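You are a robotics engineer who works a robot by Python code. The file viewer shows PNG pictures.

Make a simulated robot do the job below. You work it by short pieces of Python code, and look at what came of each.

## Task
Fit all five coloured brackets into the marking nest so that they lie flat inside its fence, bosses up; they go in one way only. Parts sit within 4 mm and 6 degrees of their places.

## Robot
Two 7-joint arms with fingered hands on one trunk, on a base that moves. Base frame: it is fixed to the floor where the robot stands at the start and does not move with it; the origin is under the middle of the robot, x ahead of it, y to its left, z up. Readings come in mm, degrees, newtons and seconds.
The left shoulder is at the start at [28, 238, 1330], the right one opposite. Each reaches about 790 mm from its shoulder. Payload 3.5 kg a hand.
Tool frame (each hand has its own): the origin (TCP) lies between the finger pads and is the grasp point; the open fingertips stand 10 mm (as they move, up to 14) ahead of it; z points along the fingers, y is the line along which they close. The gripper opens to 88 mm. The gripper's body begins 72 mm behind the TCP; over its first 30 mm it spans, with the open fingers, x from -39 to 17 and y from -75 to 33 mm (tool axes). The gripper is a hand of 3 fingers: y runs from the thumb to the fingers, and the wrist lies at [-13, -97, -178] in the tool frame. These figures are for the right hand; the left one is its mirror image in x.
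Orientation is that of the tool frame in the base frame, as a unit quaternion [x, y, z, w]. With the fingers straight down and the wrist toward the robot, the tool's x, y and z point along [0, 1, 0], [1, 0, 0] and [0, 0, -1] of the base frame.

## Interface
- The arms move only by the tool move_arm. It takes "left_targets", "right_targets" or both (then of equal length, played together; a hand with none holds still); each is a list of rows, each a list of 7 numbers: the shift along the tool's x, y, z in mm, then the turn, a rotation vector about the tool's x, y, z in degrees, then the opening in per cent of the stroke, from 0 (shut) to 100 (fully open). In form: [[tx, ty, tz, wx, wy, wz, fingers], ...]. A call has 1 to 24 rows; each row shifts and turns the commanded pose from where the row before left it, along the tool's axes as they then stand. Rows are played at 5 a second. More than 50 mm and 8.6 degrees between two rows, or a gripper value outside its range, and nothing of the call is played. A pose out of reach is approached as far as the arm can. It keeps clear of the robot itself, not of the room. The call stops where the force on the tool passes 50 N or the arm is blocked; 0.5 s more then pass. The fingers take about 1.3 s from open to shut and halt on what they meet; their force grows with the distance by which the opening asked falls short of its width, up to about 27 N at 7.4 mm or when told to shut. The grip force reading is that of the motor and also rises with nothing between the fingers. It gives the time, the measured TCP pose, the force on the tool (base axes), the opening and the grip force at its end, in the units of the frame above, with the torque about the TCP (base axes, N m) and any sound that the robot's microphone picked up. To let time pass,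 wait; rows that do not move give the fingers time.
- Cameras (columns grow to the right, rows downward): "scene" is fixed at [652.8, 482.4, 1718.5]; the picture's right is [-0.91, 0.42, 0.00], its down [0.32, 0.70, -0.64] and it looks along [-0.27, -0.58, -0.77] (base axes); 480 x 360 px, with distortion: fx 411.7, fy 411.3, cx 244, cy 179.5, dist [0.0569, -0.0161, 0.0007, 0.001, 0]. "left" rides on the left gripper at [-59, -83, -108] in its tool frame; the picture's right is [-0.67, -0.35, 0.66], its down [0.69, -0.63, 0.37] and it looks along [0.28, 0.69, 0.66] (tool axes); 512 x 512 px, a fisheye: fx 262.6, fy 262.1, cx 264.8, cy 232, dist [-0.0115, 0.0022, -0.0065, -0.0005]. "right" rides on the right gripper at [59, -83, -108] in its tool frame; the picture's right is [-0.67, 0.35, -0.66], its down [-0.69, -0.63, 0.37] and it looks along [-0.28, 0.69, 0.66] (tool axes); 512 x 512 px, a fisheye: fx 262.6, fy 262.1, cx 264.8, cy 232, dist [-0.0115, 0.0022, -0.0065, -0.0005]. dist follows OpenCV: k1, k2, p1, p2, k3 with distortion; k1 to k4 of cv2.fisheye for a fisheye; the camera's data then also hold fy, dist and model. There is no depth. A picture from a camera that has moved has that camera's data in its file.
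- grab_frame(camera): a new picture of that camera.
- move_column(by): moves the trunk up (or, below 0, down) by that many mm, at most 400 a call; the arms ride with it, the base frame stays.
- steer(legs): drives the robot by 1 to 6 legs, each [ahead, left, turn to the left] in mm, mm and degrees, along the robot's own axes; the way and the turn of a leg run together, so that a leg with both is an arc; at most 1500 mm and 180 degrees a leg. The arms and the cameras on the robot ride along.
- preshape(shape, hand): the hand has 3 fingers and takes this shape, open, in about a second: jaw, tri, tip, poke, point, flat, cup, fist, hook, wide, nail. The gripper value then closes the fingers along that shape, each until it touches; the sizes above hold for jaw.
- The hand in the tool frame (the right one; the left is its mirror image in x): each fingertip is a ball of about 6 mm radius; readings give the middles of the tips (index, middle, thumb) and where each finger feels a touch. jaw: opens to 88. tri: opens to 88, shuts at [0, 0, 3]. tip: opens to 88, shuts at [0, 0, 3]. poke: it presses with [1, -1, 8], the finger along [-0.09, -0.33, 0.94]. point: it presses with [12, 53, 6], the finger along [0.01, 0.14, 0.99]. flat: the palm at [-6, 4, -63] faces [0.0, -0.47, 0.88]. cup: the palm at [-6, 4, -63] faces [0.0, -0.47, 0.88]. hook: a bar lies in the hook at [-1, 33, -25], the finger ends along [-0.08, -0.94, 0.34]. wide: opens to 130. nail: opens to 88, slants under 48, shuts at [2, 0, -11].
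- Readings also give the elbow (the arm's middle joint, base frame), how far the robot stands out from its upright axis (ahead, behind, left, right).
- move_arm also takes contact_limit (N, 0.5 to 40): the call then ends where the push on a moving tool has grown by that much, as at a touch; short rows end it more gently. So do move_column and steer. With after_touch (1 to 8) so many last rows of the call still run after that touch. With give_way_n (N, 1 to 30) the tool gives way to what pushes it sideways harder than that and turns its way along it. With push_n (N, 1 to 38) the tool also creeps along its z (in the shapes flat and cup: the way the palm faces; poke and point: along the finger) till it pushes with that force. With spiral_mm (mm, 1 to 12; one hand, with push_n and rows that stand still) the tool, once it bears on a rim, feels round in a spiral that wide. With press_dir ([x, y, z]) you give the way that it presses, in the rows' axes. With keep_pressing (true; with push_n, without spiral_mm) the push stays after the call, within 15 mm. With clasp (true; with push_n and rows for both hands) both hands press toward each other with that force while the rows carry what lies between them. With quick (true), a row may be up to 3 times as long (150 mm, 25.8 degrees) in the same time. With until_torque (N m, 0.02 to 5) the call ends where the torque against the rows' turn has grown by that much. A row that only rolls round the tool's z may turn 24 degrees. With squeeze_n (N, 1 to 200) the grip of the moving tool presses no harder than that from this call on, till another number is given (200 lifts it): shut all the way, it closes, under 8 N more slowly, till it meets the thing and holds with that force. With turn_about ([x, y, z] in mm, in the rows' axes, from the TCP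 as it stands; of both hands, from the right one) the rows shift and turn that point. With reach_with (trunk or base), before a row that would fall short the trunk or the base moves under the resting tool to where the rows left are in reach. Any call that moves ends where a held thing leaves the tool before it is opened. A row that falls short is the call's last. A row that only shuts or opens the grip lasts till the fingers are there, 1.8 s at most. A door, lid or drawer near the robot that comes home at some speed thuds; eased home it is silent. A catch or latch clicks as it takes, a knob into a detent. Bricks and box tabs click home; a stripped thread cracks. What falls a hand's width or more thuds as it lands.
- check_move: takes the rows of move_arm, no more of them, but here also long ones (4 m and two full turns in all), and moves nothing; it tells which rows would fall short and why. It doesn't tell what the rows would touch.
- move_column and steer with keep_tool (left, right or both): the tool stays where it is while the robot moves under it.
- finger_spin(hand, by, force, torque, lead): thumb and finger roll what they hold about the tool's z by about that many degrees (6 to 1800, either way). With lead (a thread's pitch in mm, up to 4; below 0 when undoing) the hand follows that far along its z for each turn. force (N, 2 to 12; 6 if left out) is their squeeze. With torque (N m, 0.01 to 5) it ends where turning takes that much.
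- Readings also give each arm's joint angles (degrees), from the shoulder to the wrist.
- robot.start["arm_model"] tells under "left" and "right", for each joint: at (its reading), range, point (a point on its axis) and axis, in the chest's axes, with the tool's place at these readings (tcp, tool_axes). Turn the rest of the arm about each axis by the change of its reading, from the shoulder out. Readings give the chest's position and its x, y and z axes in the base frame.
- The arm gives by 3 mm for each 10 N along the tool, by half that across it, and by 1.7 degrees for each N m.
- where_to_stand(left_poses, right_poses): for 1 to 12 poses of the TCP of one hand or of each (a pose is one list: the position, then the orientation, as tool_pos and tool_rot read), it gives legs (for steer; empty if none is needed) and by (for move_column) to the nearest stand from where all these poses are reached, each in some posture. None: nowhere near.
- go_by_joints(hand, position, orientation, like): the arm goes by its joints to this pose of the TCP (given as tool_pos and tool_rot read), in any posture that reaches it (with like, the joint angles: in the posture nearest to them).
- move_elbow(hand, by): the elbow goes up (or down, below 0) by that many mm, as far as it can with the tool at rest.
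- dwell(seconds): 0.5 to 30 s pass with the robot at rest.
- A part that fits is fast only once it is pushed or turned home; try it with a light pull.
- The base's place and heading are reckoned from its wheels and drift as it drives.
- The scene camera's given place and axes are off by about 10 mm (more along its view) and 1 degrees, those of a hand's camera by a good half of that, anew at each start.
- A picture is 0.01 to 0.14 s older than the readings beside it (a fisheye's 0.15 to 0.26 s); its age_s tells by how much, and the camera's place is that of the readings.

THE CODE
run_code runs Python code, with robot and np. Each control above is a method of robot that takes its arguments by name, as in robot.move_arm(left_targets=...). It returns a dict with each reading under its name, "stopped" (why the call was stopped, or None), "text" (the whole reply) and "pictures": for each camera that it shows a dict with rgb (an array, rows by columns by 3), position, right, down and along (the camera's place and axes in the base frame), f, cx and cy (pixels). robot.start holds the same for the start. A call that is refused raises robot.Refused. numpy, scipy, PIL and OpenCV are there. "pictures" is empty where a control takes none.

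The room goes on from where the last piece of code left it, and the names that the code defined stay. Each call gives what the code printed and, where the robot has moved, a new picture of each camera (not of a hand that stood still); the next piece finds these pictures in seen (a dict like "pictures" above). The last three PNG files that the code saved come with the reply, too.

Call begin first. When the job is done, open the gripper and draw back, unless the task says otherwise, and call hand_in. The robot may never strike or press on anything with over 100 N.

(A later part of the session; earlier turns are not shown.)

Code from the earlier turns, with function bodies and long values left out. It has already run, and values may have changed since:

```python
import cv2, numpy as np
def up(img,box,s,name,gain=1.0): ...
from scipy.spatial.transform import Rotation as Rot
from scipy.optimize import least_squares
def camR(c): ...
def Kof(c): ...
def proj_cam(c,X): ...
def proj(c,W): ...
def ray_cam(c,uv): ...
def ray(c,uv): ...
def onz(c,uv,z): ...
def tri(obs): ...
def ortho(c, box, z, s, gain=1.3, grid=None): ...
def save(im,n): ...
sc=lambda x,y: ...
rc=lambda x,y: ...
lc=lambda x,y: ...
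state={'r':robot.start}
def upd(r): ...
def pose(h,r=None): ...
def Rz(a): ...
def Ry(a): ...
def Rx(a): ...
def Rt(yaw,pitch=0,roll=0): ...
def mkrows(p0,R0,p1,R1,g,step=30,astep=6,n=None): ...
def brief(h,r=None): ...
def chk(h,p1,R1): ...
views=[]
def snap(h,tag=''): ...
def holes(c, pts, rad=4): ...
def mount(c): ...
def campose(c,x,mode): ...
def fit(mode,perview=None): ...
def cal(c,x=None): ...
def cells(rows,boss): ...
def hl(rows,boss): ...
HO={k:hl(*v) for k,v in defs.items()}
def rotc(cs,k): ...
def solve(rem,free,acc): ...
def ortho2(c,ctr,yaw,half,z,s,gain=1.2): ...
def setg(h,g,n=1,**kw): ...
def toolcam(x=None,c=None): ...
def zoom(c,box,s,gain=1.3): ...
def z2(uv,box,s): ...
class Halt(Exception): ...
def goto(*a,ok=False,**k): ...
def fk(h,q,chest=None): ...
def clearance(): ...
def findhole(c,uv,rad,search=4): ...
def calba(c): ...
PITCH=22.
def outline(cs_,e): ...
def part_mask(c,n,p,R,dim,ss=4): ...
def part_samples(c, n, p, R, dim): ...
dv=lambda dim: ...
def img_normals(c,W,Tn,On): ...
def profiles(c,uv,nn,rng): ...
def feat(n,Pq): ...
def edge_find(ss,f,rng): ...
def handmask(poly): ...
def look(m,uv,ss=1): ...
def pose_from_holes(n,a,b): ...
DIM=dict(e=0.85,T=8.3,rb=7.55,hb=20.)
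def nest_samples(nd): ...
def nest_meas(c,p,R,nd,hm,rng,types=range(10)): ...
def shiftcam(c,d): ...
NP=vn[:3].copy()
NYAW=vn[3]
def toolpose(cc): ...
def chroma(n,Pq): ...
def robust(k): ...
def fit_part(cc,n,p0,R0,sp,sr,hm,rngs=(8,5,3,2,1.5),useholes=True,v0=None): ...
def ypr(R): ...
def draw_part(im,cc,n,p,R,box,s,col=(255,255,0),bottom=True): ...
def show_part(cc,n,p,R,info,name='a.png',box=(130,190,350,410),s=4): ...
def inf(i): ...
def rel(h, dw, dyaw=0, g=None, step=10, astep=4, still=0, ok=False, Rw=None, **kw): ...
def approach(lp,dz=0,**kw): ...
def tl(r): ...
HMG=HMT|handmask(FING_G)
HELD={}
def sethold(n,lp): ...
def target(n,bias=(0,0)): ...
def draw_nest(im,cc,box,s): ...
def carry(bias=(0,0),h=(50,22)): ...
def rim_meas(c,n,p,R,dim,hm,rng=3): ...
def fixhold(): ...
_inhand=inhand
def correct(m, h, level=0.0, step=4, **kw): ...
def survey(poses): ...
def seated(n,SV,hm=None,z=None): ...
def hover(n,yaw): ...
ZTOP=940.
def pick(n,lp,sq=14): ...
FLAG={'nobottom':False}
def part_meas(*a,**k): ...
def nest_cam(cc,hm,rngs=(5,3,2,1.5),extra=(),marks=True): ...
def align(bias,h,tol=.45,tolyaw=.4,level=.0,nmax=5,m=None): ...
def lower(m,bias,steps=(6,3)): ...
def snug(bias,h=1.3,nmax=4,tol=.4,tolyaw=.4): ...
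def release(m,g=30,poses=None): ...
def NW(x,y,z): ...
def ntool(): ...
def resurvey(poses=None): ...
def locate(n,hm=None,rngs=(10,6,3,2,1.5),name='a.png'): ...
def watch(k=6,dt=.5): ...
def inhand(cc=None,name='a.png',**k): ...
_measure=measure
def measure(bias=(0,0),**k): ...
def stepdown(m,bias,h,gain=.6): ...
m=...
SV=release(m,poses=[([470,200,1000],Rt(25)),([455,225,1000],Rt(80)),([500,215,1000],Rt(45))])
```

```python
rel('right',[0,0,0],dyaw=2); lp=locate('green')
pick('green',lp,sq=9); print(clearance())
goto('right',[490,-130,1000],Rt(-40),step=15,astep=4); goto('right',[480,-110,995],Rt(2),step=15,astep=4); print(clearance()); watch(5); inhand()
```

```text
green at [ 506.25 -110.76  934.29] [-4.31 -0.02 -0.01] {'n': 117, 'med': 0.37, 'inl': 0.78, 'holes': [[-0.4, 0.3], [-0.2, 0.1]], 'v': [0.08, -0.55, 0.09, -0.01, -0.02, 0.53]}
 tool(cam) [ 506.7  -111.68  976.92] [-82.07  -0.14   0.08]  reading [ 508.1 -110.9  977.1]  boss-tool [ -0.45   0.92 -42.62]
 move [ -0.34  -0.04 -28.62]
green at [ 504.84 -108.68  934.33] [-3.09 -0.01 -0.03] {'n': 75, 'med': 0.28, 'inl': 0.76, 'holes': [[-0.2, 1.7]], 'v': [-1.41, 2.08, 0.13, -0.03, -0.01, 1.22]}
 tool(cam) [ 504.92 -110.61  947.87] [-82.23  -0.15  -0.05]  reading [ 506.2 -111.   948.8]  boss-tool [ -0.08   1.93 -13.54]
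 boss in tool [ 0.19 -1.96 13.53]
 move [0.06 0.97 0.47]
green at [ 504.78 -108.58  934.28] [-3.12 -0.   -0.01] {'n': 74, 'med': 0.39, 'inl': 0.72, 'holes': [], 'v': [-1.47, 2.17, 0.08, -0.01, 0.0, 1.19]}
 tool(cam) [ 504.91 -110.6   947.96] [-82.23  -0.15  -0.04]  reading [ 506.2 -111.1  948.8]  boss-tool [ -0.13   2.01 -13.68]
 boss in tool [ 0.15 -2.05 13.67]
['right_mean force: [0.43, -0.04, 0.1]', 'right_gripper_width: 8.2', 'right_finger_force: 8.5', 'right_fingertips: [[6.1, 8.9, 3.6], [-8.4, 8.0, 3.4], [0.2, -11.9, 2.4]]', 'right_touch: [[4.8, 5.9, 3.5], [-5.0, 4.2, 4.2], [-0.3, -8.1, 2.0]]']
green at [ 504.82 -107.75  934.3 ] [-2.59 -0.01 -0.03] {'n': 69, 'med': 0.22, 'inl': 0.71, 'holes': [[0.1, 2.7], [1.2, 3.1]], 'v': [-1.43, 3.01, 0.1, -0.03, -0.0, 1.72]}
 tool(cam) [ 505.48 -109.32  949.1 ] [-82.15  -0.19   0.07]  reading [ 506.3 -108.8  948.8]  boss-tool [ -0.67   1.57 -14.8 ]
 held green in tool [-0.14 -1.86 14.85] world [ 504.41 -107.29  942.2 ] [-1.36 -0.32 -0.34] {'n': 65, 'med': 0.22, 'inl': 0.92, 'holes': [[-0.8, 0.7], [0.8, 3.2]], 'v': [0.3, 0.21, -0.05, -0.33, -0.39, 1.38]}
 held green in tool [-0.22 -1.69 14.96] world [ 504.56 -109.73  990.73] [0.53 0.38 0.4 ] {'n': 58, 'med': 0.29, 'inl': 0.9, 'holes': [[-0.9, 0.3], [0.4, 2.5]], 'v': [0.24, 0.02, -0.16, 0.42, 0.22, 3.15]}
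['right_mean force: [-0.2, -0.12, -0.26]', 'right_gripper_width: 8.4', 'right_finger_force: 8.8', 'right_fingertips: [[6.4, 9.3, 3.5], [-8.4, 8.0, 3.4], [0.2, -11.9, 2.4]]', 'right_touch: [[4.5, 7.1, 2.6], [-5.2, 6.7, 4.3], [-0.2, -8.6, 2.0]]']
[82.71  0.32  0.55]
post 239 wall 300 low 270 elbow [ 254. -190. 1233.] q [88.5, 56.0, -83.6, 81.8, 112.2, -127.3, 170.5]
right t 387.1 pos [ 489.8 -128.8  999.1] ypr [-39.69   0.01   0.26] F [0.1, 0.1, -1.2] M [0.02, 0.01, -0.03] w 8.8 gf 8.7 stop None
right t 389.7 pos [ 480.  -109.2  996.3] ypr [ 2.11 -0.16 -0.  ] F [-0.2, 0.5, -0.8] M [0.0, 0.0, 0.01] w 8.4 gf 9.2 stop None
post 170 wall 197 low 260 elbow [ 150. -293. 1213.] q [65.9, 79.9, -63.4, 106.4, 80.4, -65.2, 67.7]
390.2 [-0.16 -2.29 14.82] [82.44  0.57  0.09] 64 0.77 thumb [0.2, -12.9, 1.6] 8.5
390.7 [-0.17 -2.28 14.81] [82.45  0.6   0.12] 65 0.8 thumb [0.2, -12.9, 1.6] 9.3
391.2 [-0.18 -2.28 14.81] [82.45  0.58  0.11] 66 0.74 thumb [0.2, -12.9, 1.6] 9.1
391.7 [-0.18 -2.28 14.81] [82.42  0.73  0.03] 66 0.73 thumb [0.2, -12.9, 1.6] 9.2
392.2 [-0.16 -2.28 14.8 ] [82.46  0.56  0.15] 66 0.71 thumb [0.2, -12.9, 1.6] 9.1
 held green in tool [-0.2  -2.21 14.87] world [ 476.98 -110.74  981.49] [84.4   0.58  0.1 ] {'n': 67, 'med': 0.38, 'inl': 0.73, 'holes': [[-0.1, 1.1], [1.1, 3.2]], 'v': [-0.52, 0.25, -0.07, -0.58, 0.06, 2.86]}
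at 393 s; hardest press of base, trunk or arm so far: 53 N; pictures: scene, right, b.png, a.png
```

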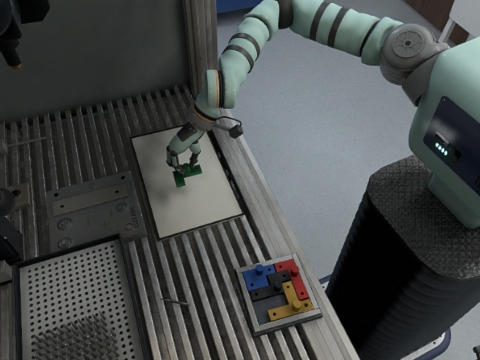

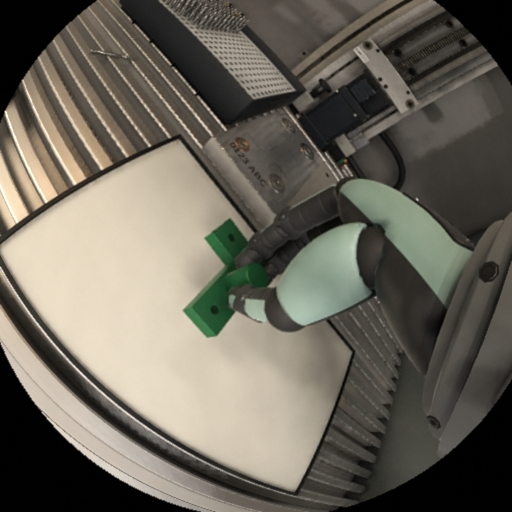

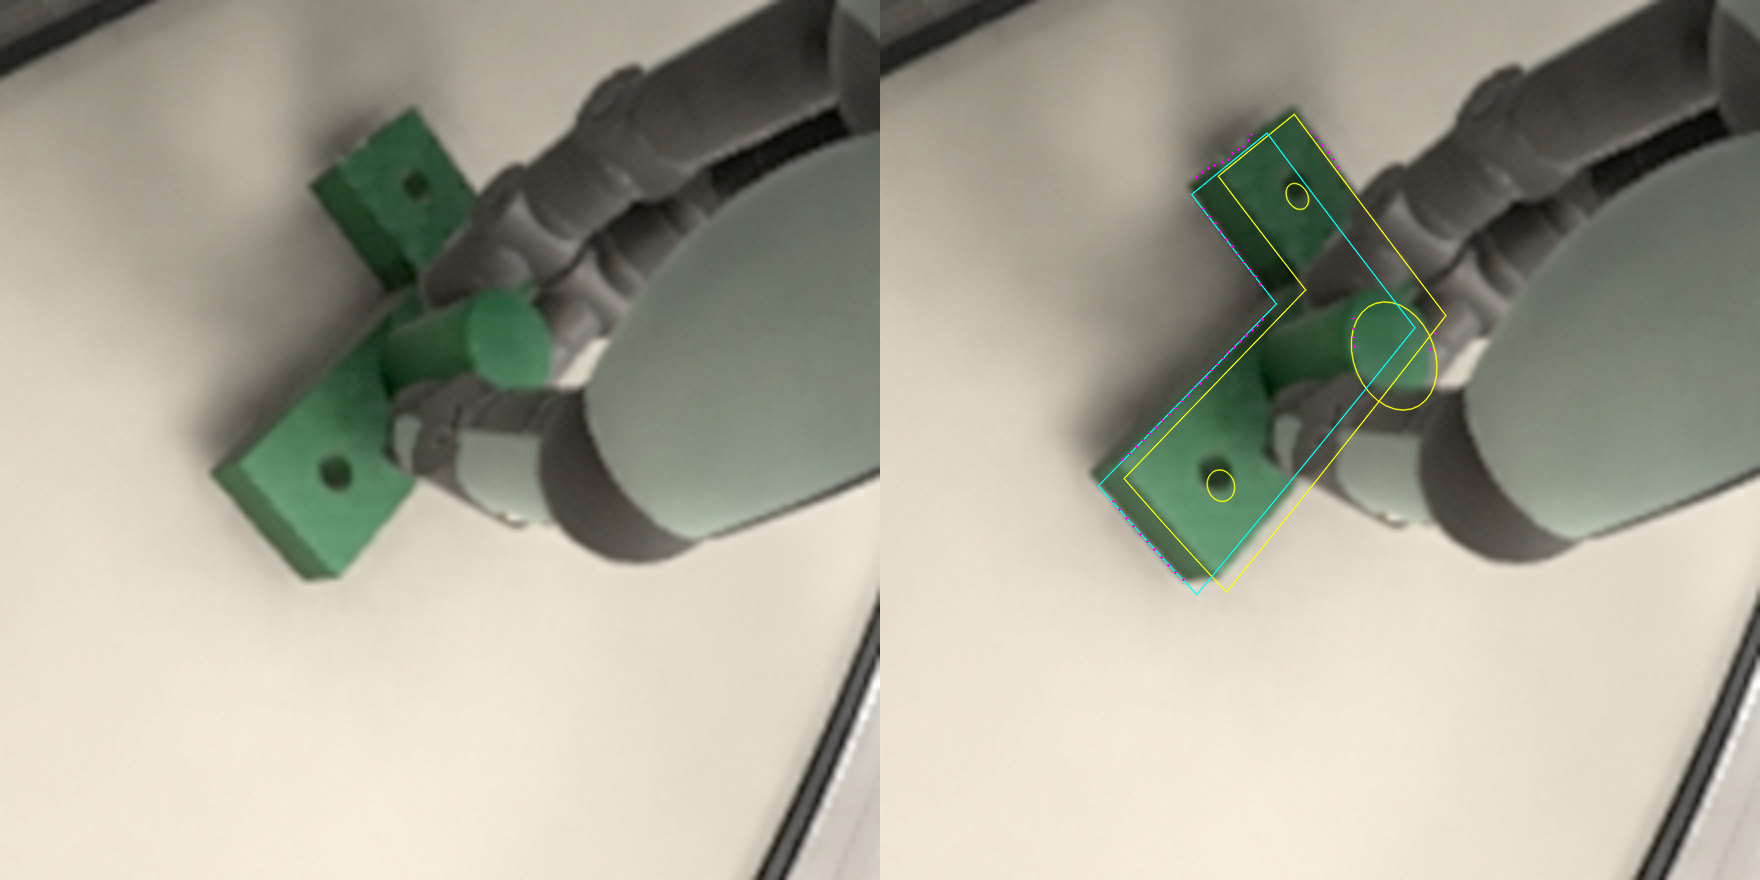

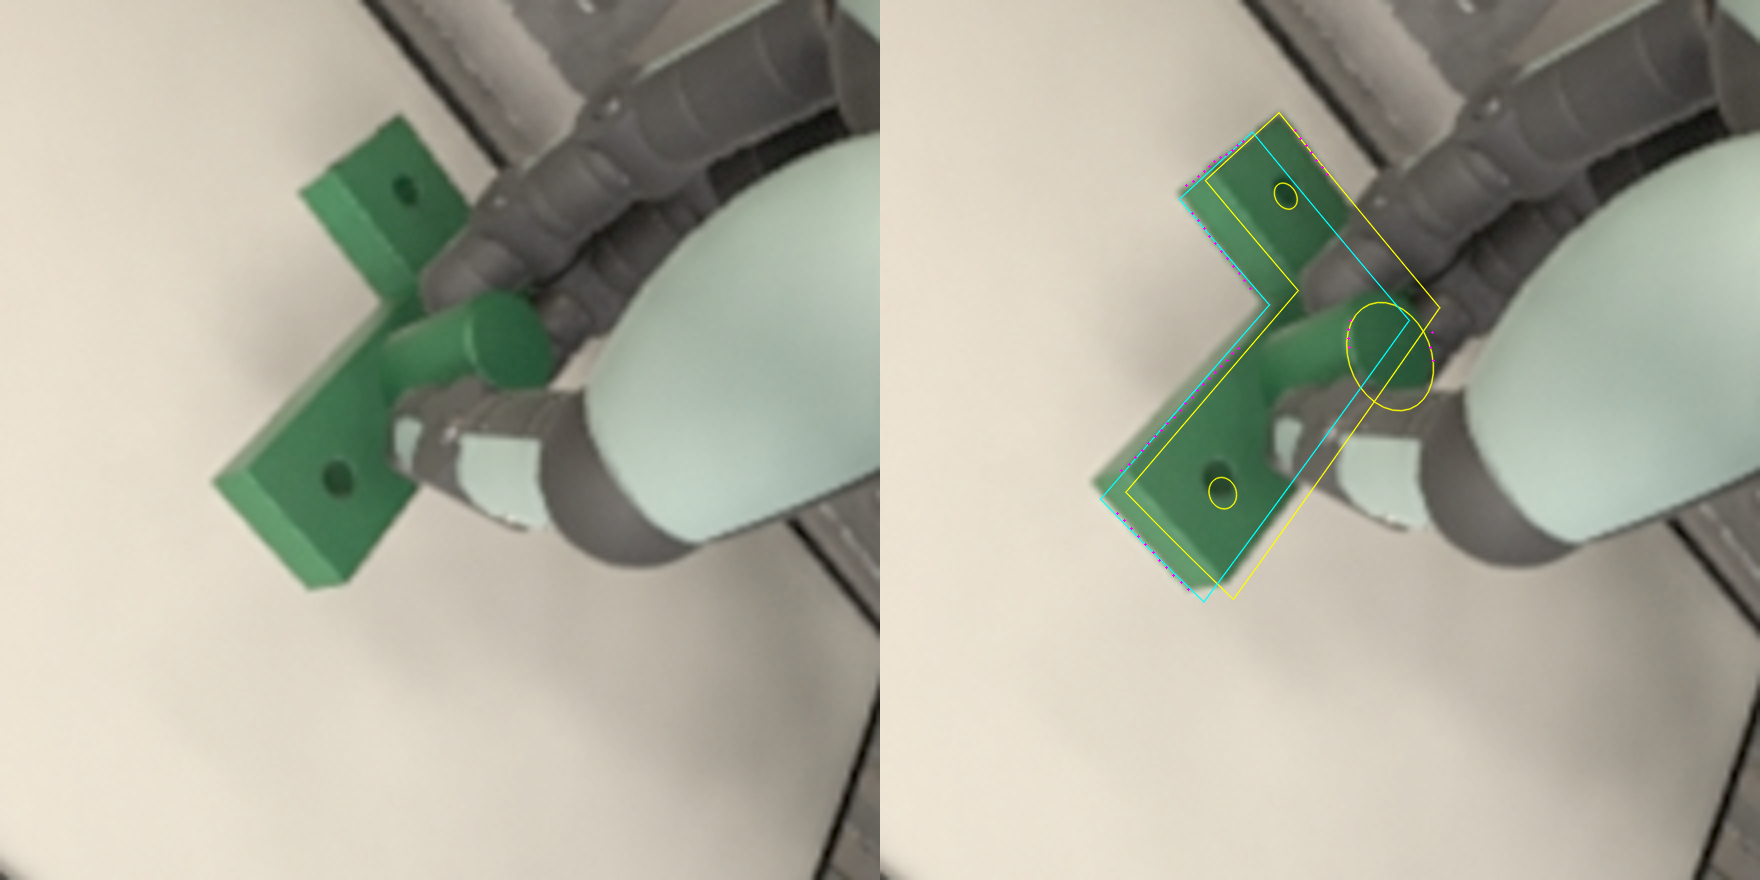

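```python
_ps=part_samples
def part_samples(c,n,p,R,dim):
    B,Dm,Tn,On=_ps(c,n,p,R,dim); cp=R.T@(c['position']-p); d=cp-B; d/=np.linalg.norm(d,axis=1)[:,None]
    bot=Dm[:,1,2]<0; k=~(bot&((d*On).sum(1)<.33))
    return B[k],Dm[k],Tn[k],On[k]
def hole_init(cc,n,p,R,search=6):
    Bs=[np.r_[np.array(h)*PITCH,0] for h in HO[n]]; us=[findhole(cc,proj(cc,R@b+p)[0],6,search) for b in Bs]
    f=lambda v:np.concatenate([proj(cc,Rz(v[2])@R@b+p+[v[0],v[1],0])[0]-u for b,u in zip(Bs,us)])
    v=least_squares(f,np.zeros(3)).x; print(' hole init',v,f(v)); return p+[v[0],v[1],0],Rz(v[2])@R
vg=[v for v in views if v['tag']=='green']; vh=[v for v in views if v['tag']=='held'][-8:]
cc=cal(vg[-1]); p,R=hole_init(cc,'green',np.array([505,-110,934.2]),Rz(-4.5))
p,R,i=fit_part(cc,'green',p,R,[2,2,.3],[.15,.15,3],HMG,(2,2,1.5)); tp,tR=toolpose(cc); print(p,ypr(R),inf(i)); show_part(cc,'green',p,R,i,'b.png')
sethold('green',(p,R,tp,tR,cc)); print(HELD['p'])
cc=cal(views[-1]); tp,tR=toolpose(cc); p,R=hole_init(cc,'green',tp+tR@HELD['p'],tR@HELD['R']); HELD['p']=tR.T@(p-tp); HELD['R']=tR.T@R
p,R,cc,i=_inhand(cc,'a.png',rngs=(2,2,2,1.5),sp=(.8,.8,.4),sr=(1.5,1.5,5)); print(ypr(Rt(0)@HELD['R']))
```

```text
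hole init [1.23 1.27 1.39] [-0.2   0.31  0.11 -0.25]
[ 506.13 -107.83  934.27] [-3.95 -0.02  0.  ] {'n': 45, 'med': 0.35, 'inl': 0.89, 'holes': [[-0.2, 1.3], [-1.0, 0.6]], 'v': [-0.1, 0.9, 0.07, -0.0, -0.02, -0.84]}
[ 0.83 -1.44 14.83]
 hole init [-0.09 -0.02  2.92] [ 0.36 -0.61 -0.2   0.49]
 held green in tool [ 1.08 -2.12 14.82] world [ 477.02 -109.46  981.54] [82.32 -0.18  2.1 ] {'n': 47, 'med': 0.14, 'inl': 0.81, 'holes': [[-0.4, 0.2], [-0.7, 0.5]], 'v': [-0.7, 0.23, 0.0, 0.47, 1.9, 2.13]}
[80.33 -0.08  2.13]
at 393 s; hardest press of base, trunk or arm so far: 53 N; pictures: b.png, a.png
```

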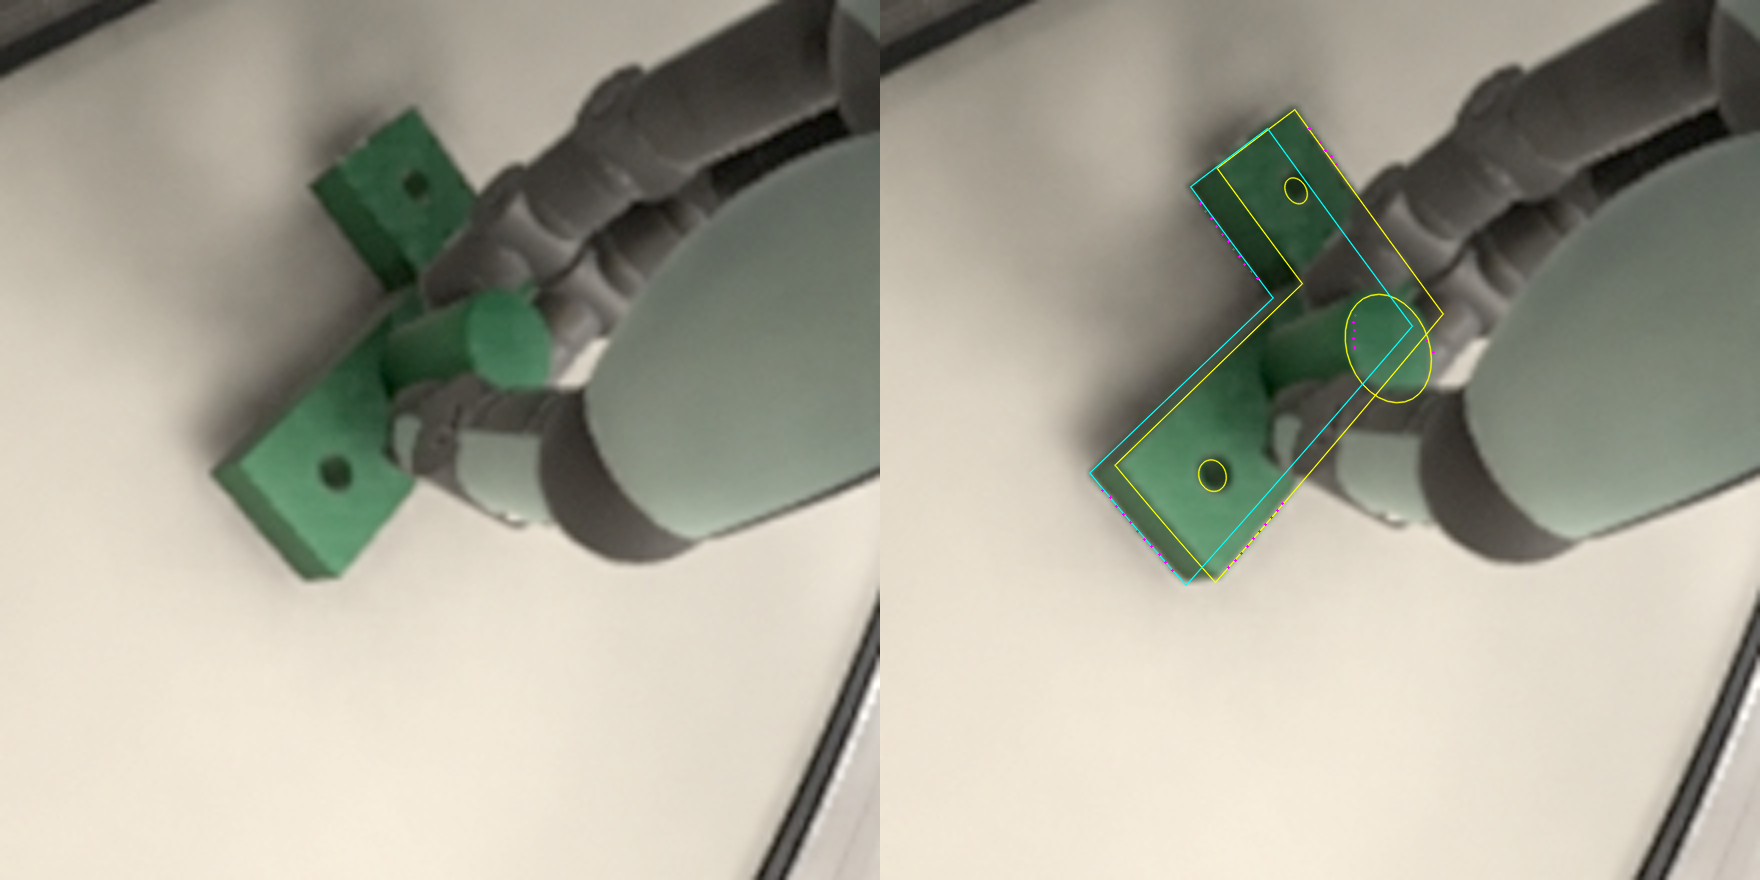

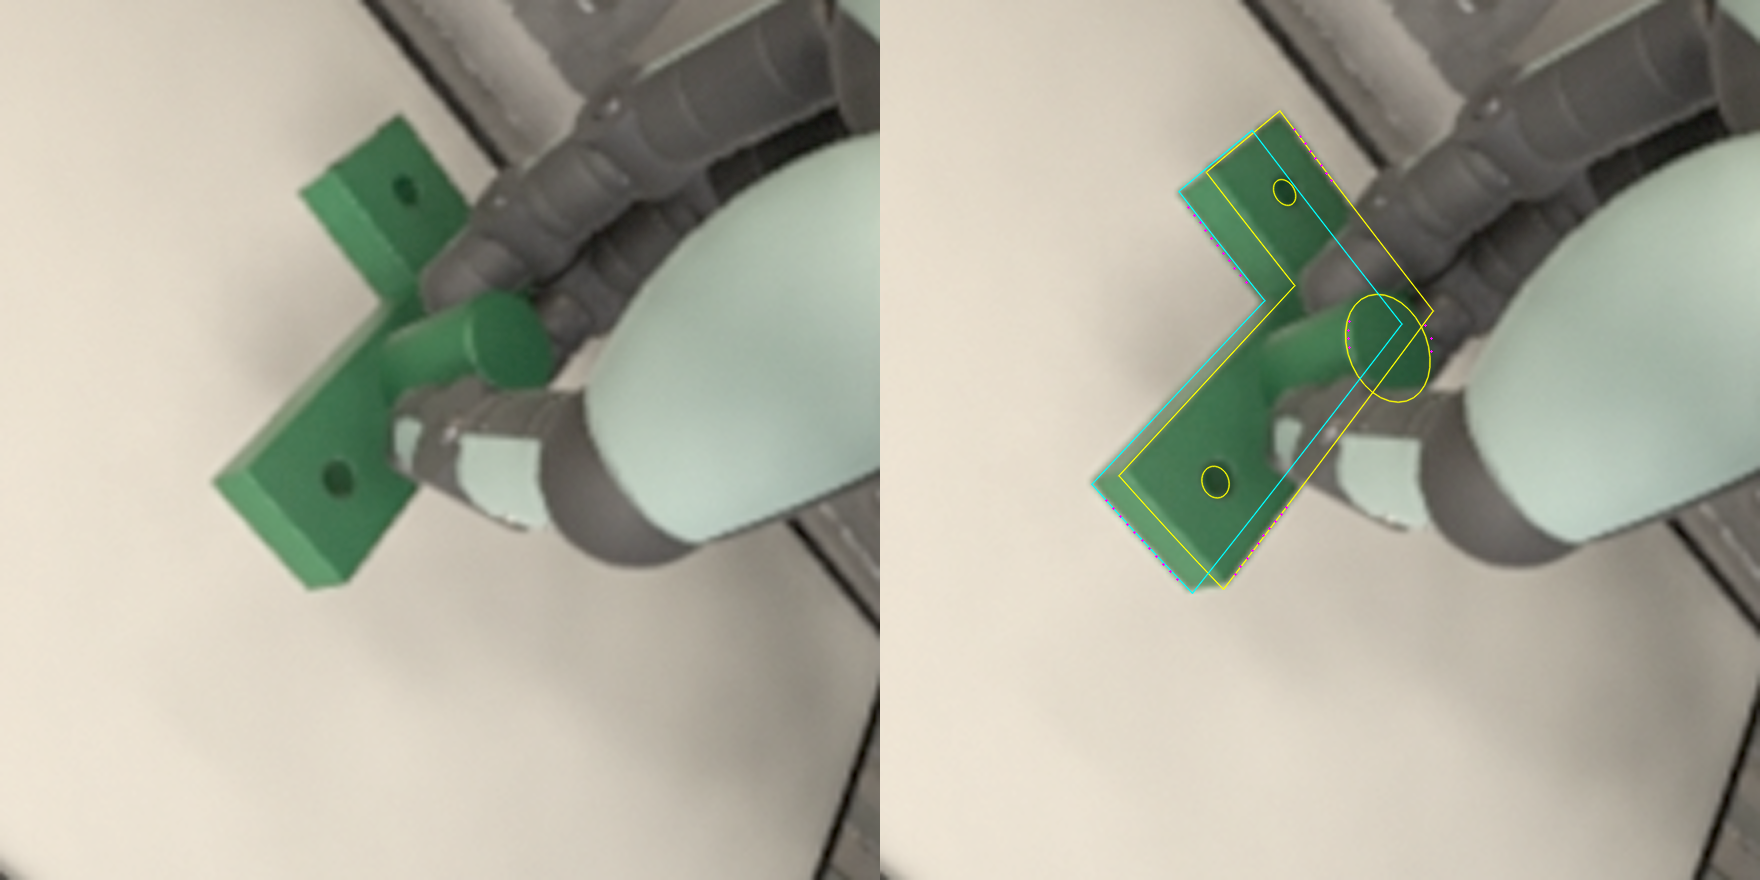

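```python
import inspect
def fit_part(cc,n,p0,R0,sp,sr,hm,rngs=(8,5,3,2,1.5),useholes=True,v0=None):
    v=np.zeros(6) if v0 is None else np.array(v0,float); sg=np.r_[sp,sr]
    PR=lambda v:(p0+v[:3],Rot.from_rotvec(np.radians(v[3:])).as_matrix()@R0)
    p,R=PR(v); hs=[(b,findhole(cc,proj(cc,R@b+p)[0],6,5)) for b in [np.r_[np.array(h)*PITCH,0] for h in HO[n]]]
    hr=lambda v:np.concatenate([proj(cc,PR(v)[1]@b+PR(v)[0])[0]-u for b,u in hs])
    v1=v.copy(); v=least_squares(lambda v:np.r_[hr(v)*4,(v-v1)/np.array([1,1,.1,.3,.3,4])],v).x
    for rng in (2,2,1.5):
        p,R=PR(v); B,uv,nn=part_meas(cc,n,p,R,DIM,hm,rng,fine=True)
        def res(v):
            p,R=PR(v); return np.r_[((proj(cc,B@R.T+p)-uv)*nn).sum(1),hr(v)*3,v/sg*.8]
        so=least_squares(res,v,loss=robust(10),f_scale=.4); v=so.x
    p,R=PR(v); e=so.fun[:len(B)]
    return p,R,dict(n=len(B),med=float(np.median(np.abs(e)).round(2)),inl=float((np.abs(e)<.7).mean().round(2)),holes=hr(v).round(1).tolist(),v=v.round(2).tolist(),uv=uv)
HELD['p0'][2]=14.4
_inhand(cal(views[-1]),None,sp=(1,1,.2),sr=(1.5,1.5,5)); print(ypr(Rt(0)@HELD['R']))
fixhold(); b=(-.25,-.9)
goto('right',[470,60,1012],Rt(2),step=25)
carry(b,h=(56,34)); m=measure(b,box=(90,140,370,460))
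```

```text
held green in tool [ 1.12 -2.05 14.42] world [ 477.09 -109.43  981.94] [82.12  0.51  2.26] {'n': 47, 'med': 0.44, 'inl': 0.7, 'holes': [-0.2, 0.1, -0.3, 0.1], 'v': [-0.63, 0.26, -0.02, -0.19, 2.16, 1.92]}
[80.13  0.62  2.29]
right t 394.7 pos [ 469.7   60.5 1009.2] ypr [1.94 0.   0.  ] F [-0.2, 0.2, -1.2] M [-0.01, 0.01, 0.02] w 8.0 gf 8.5 stop None
right t 397.0 pos [ 439.9  233.4 1008.9] ypr [ 0.81  0.16 -0.32] F [0.5, -0.5, 0.5] M [0.0, 0.0, 0.0] w 8.0 gf 8.7 stop None
right t 398.0 pos [443.6 235.4 990.2] ypr [0.73 0.08 0.08] F [-0.4, -0.8, -0.8] M [0.01, -0.02, -0.04] w 8.0 gf 9.1 stop None
post 366 wall 428 low 256 elbow [ 300.  -62. 1193.] q [89.5, 29.4, -76.4, 98.2, 81.5, -101.5, 120.9]
 held green in tool [ 1.06 -2.38 14.43] world [438.59 236.55 974.37] [81.13  0.35  2.06] {'n': 30, 'med': 0.26, 'inl': 0.9, 'holes': [-0.2, 0.1, -0.2, -0.2], 'v': [-0.33, -0.06, -0.01, 0.07, -0.36, 0.33]}
 nest d [ 0.46  0.02  0.71  0.03 -0.04 -0.12] {2: 0.2, 3: 0.0, 4: 0.2, 6: 0.2} pin [-0.9 -0.9] holes [[-0.0, -0.1], [0.6, -0.4], [-0.3, 0.1], [0.3, -0.4], [-0.1, -0.2], [0.0, -1.6]]
 ERR nest axes [-0.25  0.98 35.07] yaw 0.35 tilt [0.4  2.09] tool [441.5  235.56 989.5 ] reading [443.6 235.3 990.3]
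at 398 s; hardest press of base, trunk or arm so far: 53 N; pictures: scene, right, a.png
```

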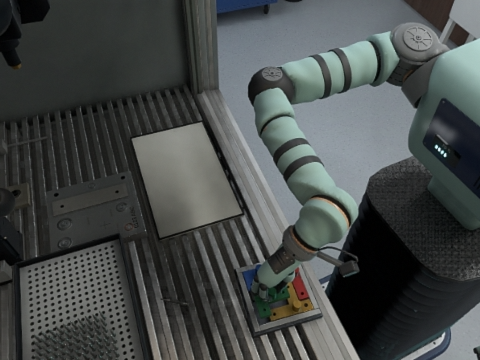

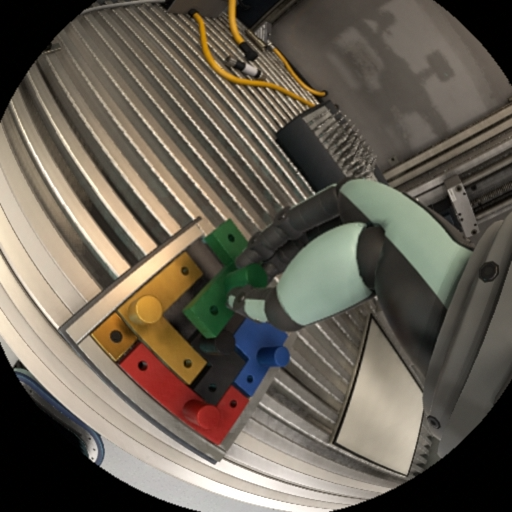

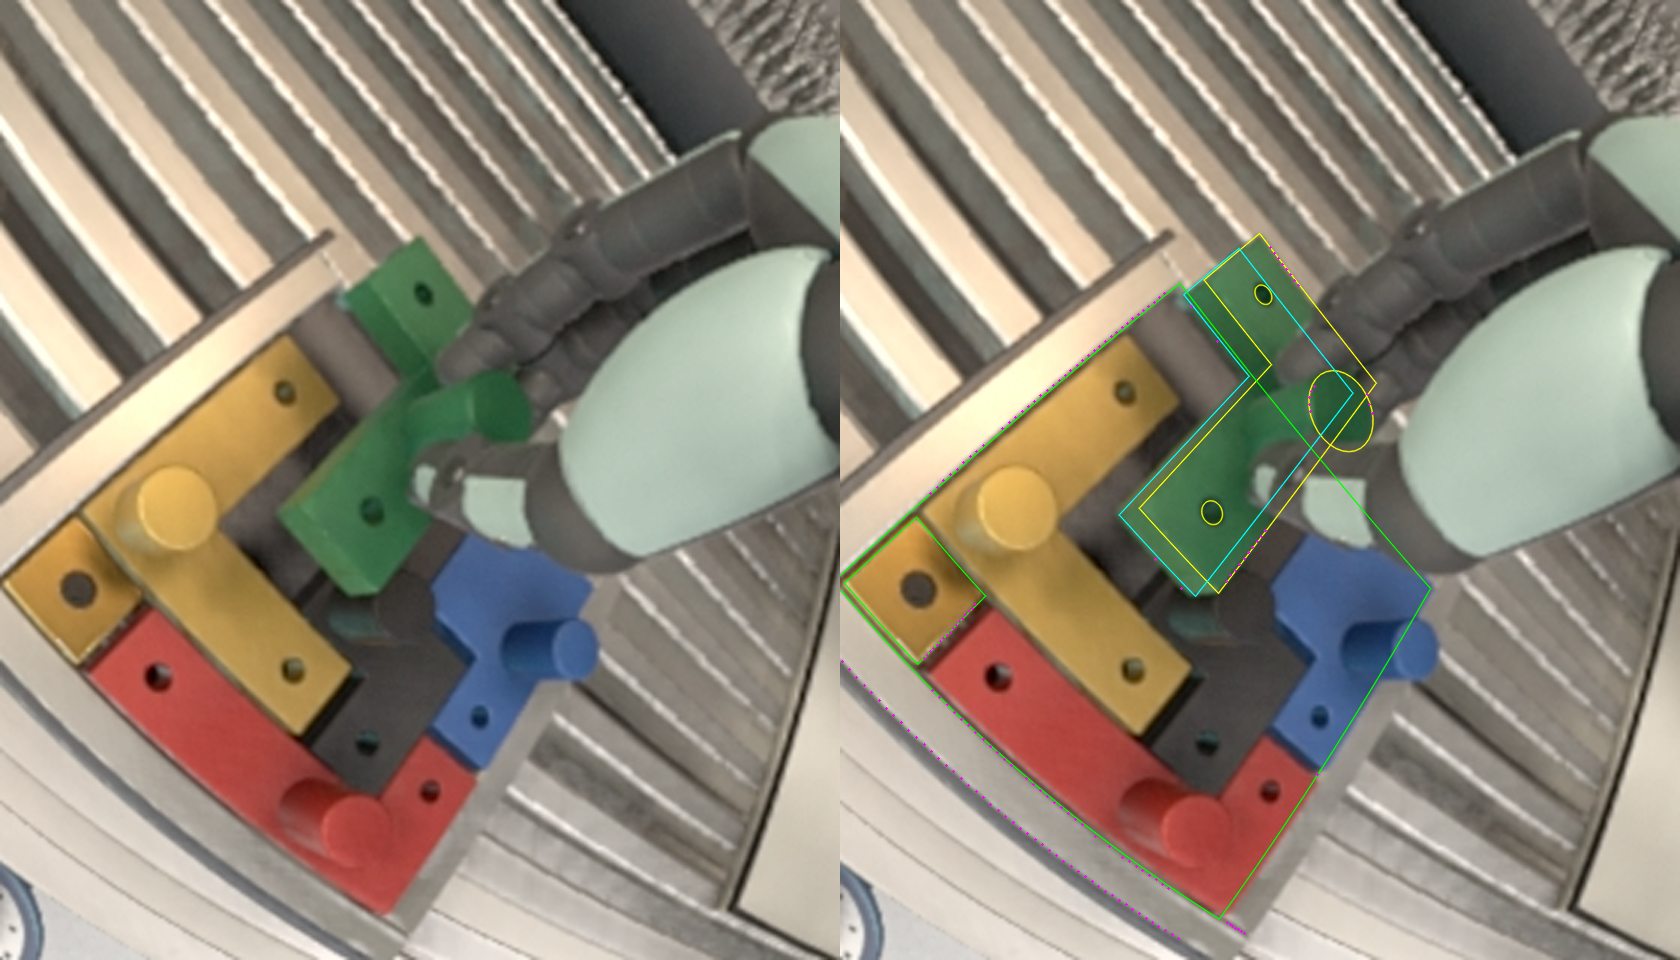

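```python
def measure(bias=(0,0),**k):
    k.setdefault('box',(90,140,370,460)); return _measure(bias,**k)
r=correct(m,19,level=.7,contact_limit=3); m=measure(b)
r=correct(m,11,level=.3,step=2,contact_limit=2.5); m=measure(b)
for it in range(4):
    if np.abs(m['e'][:2]).max()<.5 and abs(m['ey'])<.6: break
    m,st=stepdown(m,b,10.5,gain=.7)
    if st: break
tl(state['r'])
```

```text
correct [ -0.29  -1.03 -16.01] -0.3524788269912449
 held green in tool [ 0.85 -2.36 14.44] world [438.99 235.49 959.46] [81.31  0.9   1.47] {'n': 31, 'med': 0.42, 'inl': 0.58, 'holes': [-0.0, -0.1, -0.1, 0.2], 'v': [-0.3, -0.27, -0.03, -0.75, 0.71, 0.86]}
 nest d [ 0.84  0.01 -0.22  0.05 -0.06 -0.08] {2: 0.1, 3: 0.1, 4: 0.1, 6: 0.1} pin [-0.9 -1. ] holes [[-0.0, -0.3], [0.3, -0.3], [-0.2, -0.1], [0.3, -0.3], [-0.1, 0.0], [-0.2, -0.4]]
 ERR nest axes [ 0.69  0.15 19.2 ] yaw 0.53 tilt [0.91 1.5 ] tool [441.88 234.75 973.69] reading [443.6 235.  975.8]
 correct [-0.84 -0.11 -8.19] -0.5319287848373051
 held green in tool [ 0.97 -2.21 14.44] world [439.45 236.41 952.33] [80.06  0.11  0.63] {'n': 26, 'med': 0.24, 'inl': 0.92, 'holes': [-0.1, 0.0, -0.1, -0.0], 'v': [-0.16, -0.14, -0.03, -0.28, 0.27, 0.08]}
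 nest d [-0.26 -0.81 -1.    0.06 -0.1  -0.08] {2: 0.0, 3: 0.1, 4: 0.1, 6: 0.3} pin [-1.  -1.1] holes [[-0.1, -0.2], [0.2, -0.5], [-0.2, -0.1], [0.0, -0.4], [-0.1, 0.1], [-0.2, -0.5]]
 ERR nest axes [ 0.    0.21 11.24] yaw -0.7 tilt [0.1  0.68] tool [440.92 234.72 965.74] reading [442.1 233.7 967.2]
 held green in tool [ 0.99 -2.22 14.44] world [440.49 235.19 951.4 ] [80.46  0.18  0.62] {'n': 26, 'med': 0.17, 'inl': 0.96, 'holes': [-0.1, 0.0, -0.1, 0.0], 'v': [-0.16, -0.12, -0.03, -0.26, 0.32, 0.04]}
 nest d [-0.95 -0.5  -0.73  0.05 -0.1  -0.1 ] {2: 0.0, 3: 0.1, 4: 0.1, 6: 0.2} pin [-0.9 -1.2] holes [[-0.1, -0.2], [0.3, -0.4], [-0.3, -0.1], [0.1, -0.4], [-0.2, 0.0], [-0.1, -0.5]]
 ERR nest axes [ 0.46 -0.64 10.57] yaw -0.29 tilt [0.18 0.69] tool [441.25 233.83 965.07] reading [442.4 233.6 965.3]
  F [0.16, 0.15, -0.39]
 held green in tool [ 0.99 -2.22 14.44] world [438.59 236.01 951.1 ] [80.69  0.14  0.52] {'n': 30, 'med': 0.17, 'inl': 0.77, 'holes': [-0.1, 0.0, -0.1, 0.0], 'v': [-0.17, -0.13, -0.03, -0.2, 0.25, 0.14]}
 nest d [-0.28 -0.19 -0.26  0.05 -0.07 -0.05] {2: -0.0, 3: 0.1, 4: 0.1, 6: 0.3} pin [-1.  -1.3] holes [[-0.0, -0.1], [0.3, -0.5], [-0.1, -0.1], [0.1, -0.5], [-0.2, -0.0], [-0.2, -0.4]]
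 ERR nest axes [-0.89  0.24 10.77] yaw -0.11 tilt [0.12 0.56] tool [440.04 234.92 965.27] reading [439.8 234.6 965.4]
  F [0.03, 0.47, -0.71]
 held green in tool [ 0.89 -2.27 14.44] world [438.68 234.72 949.82] [80.58  0.21  0.75] {'n': 24, 'med': 0.12, 'inl': 0.96, 'holes': [-0.1, -0.0, -0.1, 0.1], 'v': [-0.22, -0.23, -0.03, -0.31, 0.36, 0.13]}
 nest d [ 0.62  0.3   0.38  0.08 -0.06 -0.1 ] {2: 0.1, 3: 0.1, 4: 0.1, 6: 0.3} pin [-1.  -1.2] holes [[-0.1, -0.2], [0.3, -0.5], [-0.1, -0.1], [0.1, -0.6], [-0.0, 0.0], [-0.2, -0.4]]
 ERR nest axes [ 0.28 -0.36 10.19] yaw -0.16 tilt [0.23 0.76] tool [441.18 234.23 964.69] reading [442.2 234.2 965.3]
  F [-0.27, 0.19, -0.46]
['right_mean force: [-0.27, 0.19, -0.46]', 'right_gripper_width: 9.7', 'right_finger_force: 9.4', 'right_fingertips: [[6.3, 8.7, 2.6], [-8.5, 8.5, 2.9], [-1.5, -13.2, 2.5]]', 'right_touch: [[4.8, 5.8, 2.8], [-5.0, 5.2, 3.3], [-0.8, -9.3, 1.5]]']
at 405 s; hardest press of base, trunk or arm so far: 53 N; pictures: scene, right, a.png
```

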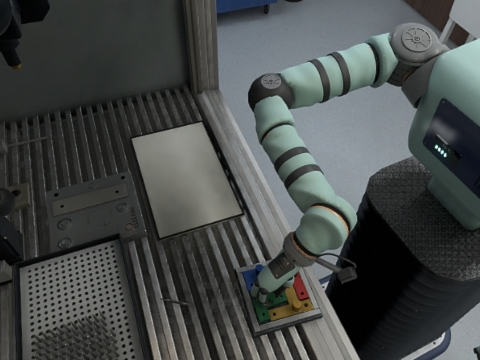

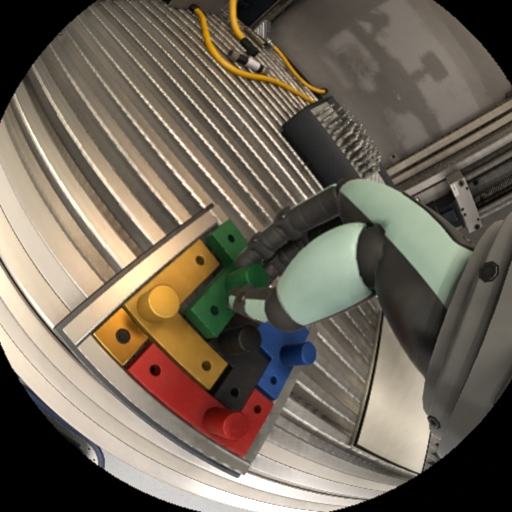

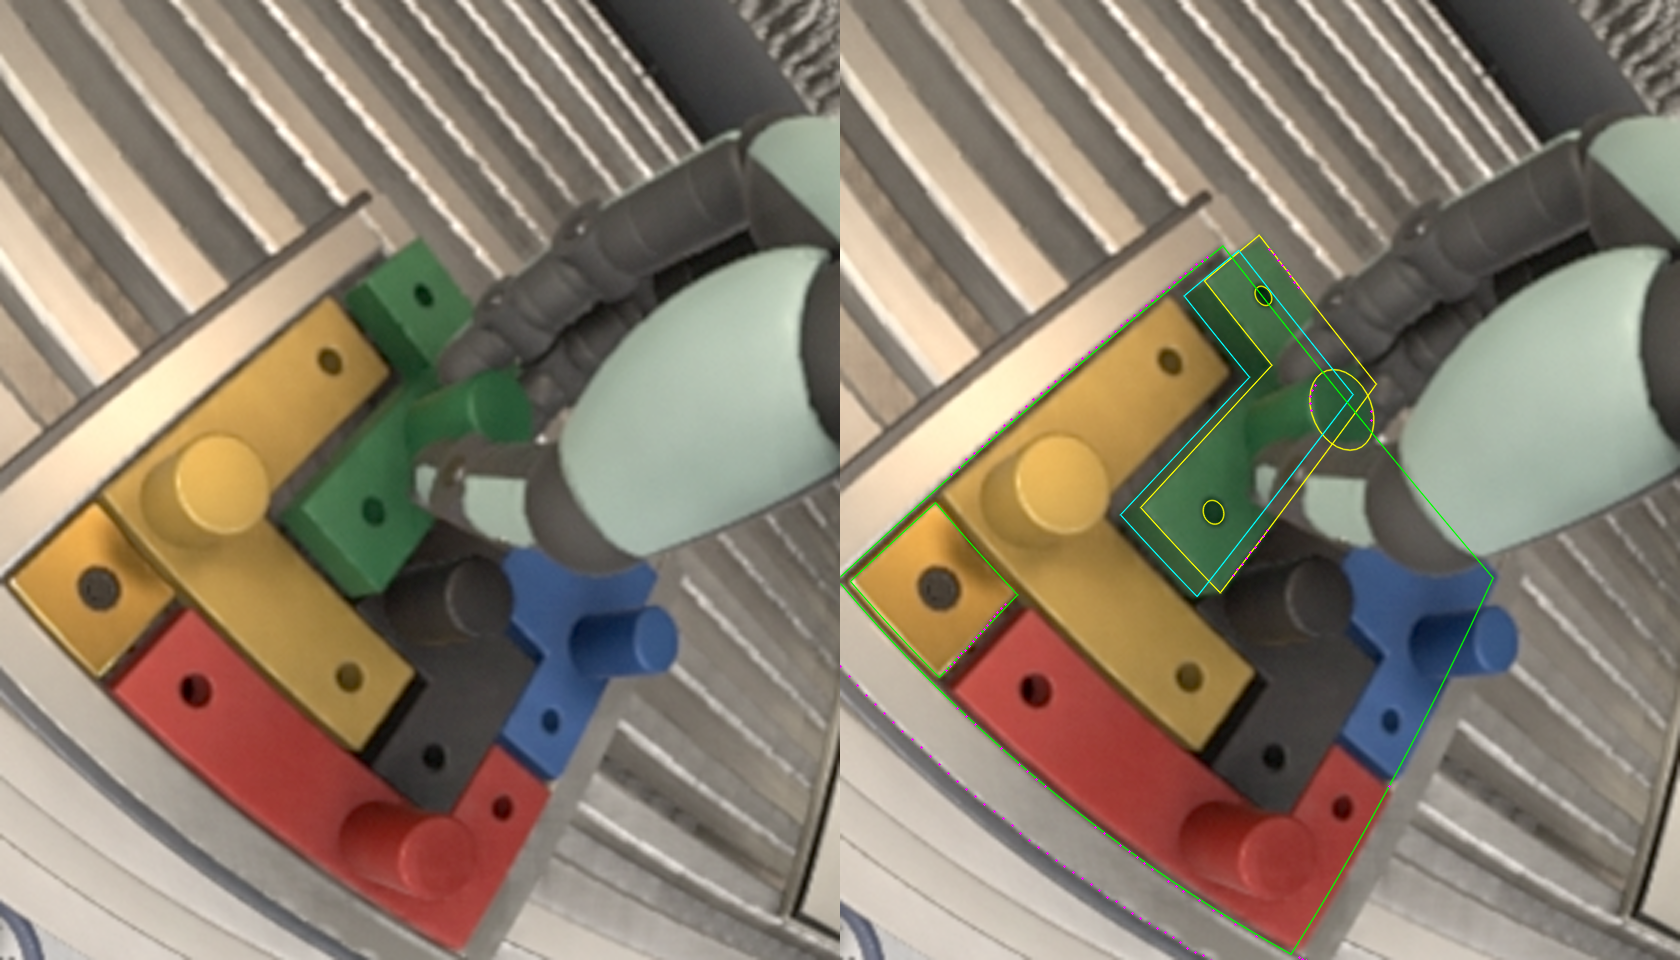

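```python
FLAG['nobottom']=True
for h in (6.8,3.5,-3):
    m,st=stepdown(m,b,h)
    if st: break
FLAG['nobottom']=False
tl(state['r'])
```

```text
held green in tool [ 0.17 -2.12 14.41] world [438.88 234.43 947.52] [83.57  0.41  0.75] {'n': 25, 'med': 0.19, 'inl': 0.8, 'holes': [-0.1, -0.0, -0.1, 0.0], 'v': [-0.06, -0.95, -0.0, -0.47, 0.39, 3.08]}
 nest d [ 0.42  0.09 -0.7   0.09 -0.1  -0.05] {2: 0.0, 3: 0.1, 4: 0.1, 6: 0.3} pin [-1.1 -1.3] holes [[-0.1, -0.2], [0.3, -0.5], [-0.1, -0.2], [0.1, -0.4], [-0.2, -0.0], [-0.3, -0.3]]
 ERR nest axes [ 0.33 -0.76  6.74] yaw 2.81 tilt [0.37 0.78] tool [441.   234.55 961.21] reading [441.4 234.5 961.7]
  F [0.04, 0.5, -0.4]
 held green in tool [ 0.29 -2.24 14.42] world [438.99 235.79 945.74] [81.5   0.1   0.79] {'n': 25, 'med': 0.13, 'inl': 0.84, 'holes': [-0.1, -0.1, -0.1, 0.0], 'v': [-0.2, -0.82, -0.01, -0.43, 0.47, 2.34]}
 nest d [ 0.67 -0.25 -1.67  0.06 -0.12 -0.02] {2: 0.0, 3: 0.1, 4: 0.1, 6: 0.4} pin [-1.2 -1.3] holes [[-0.2, -0.2], [0.3, -0.6], [-0.1, -0.1], [-0.1, -0.6], [-0.2, 0.1], [-0.2, -0.4]]
 ERR nest axes [0.45 0.32 3.93] yaw 0.71 tilt [0.02 0.84] tool [441.39 235.35 958.41] reading [443.  235.  958.7]
  F [-0.25, -0.05, -0.66]
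right t 411.2 pos [442.5 234.9 953.9] ypr [-1.47 -2.02  0.59] F [0.3, -0.1, 2.0] M [0.02, 0.01, -0.03] w 7.7 gf 8.6 stop stopped in row 8 (right hand): the force on the tool changed by as much as was asked; the commanded pose now lies on the row's line, as far along as the tool got
 held green in tool [ 1.07 -1.81 14.4 ] world [439.71 237.26 940.84] [81.07 -0.46 -0.06] {'n': 21, 'med': 0.09, 'inl': 0.81, 'holes': [-0.1, 0.1, 0.0, -0.0], 'v': [0.24, -0.06, 0.03, -0.04, -0.55, 2.35]}
 nest d [ 0.08 -1.18 -0.63  0.05 -0.08 -0.04] {2: 0.1, 3: 0.2, 4: 0.1, 6: 0.2} pin [-1.3 -1.3] holes [[-0.1, -0.3], [0.3, -0.6], [-0.1, -0.2], [0.1, -0.8], [-0.2, -0.0], [-0.2, -0.5]]
 ERR nest axes [0.51 0.76 0.12] yaw 0.27 tilt [-0.49 -0.02] tool [441.09 235.01 954.55] reading [442.2 235.3 954.1]
  F [0.7, 0.57, 0.53]
['right_mean force: [0.7, 0.57, 0.53]', 'right_gripper_width: 7.7', 'right_finger_force: 8.9', 'right_fingertips: [[8.0, 8.1, 2.8], [-8.1, 7.5, 2.8], [-0.2, -12.9, 2.0]]', 'right_touch: [[5.5, 5.9, 2.7], [-4.9, 4.6, 2.7], [-0.6, -8.3, 3.4]]']
at 412 s; hardest press of base, trunk or arm so far: 53 N; pictures: scene, right, a.png
```

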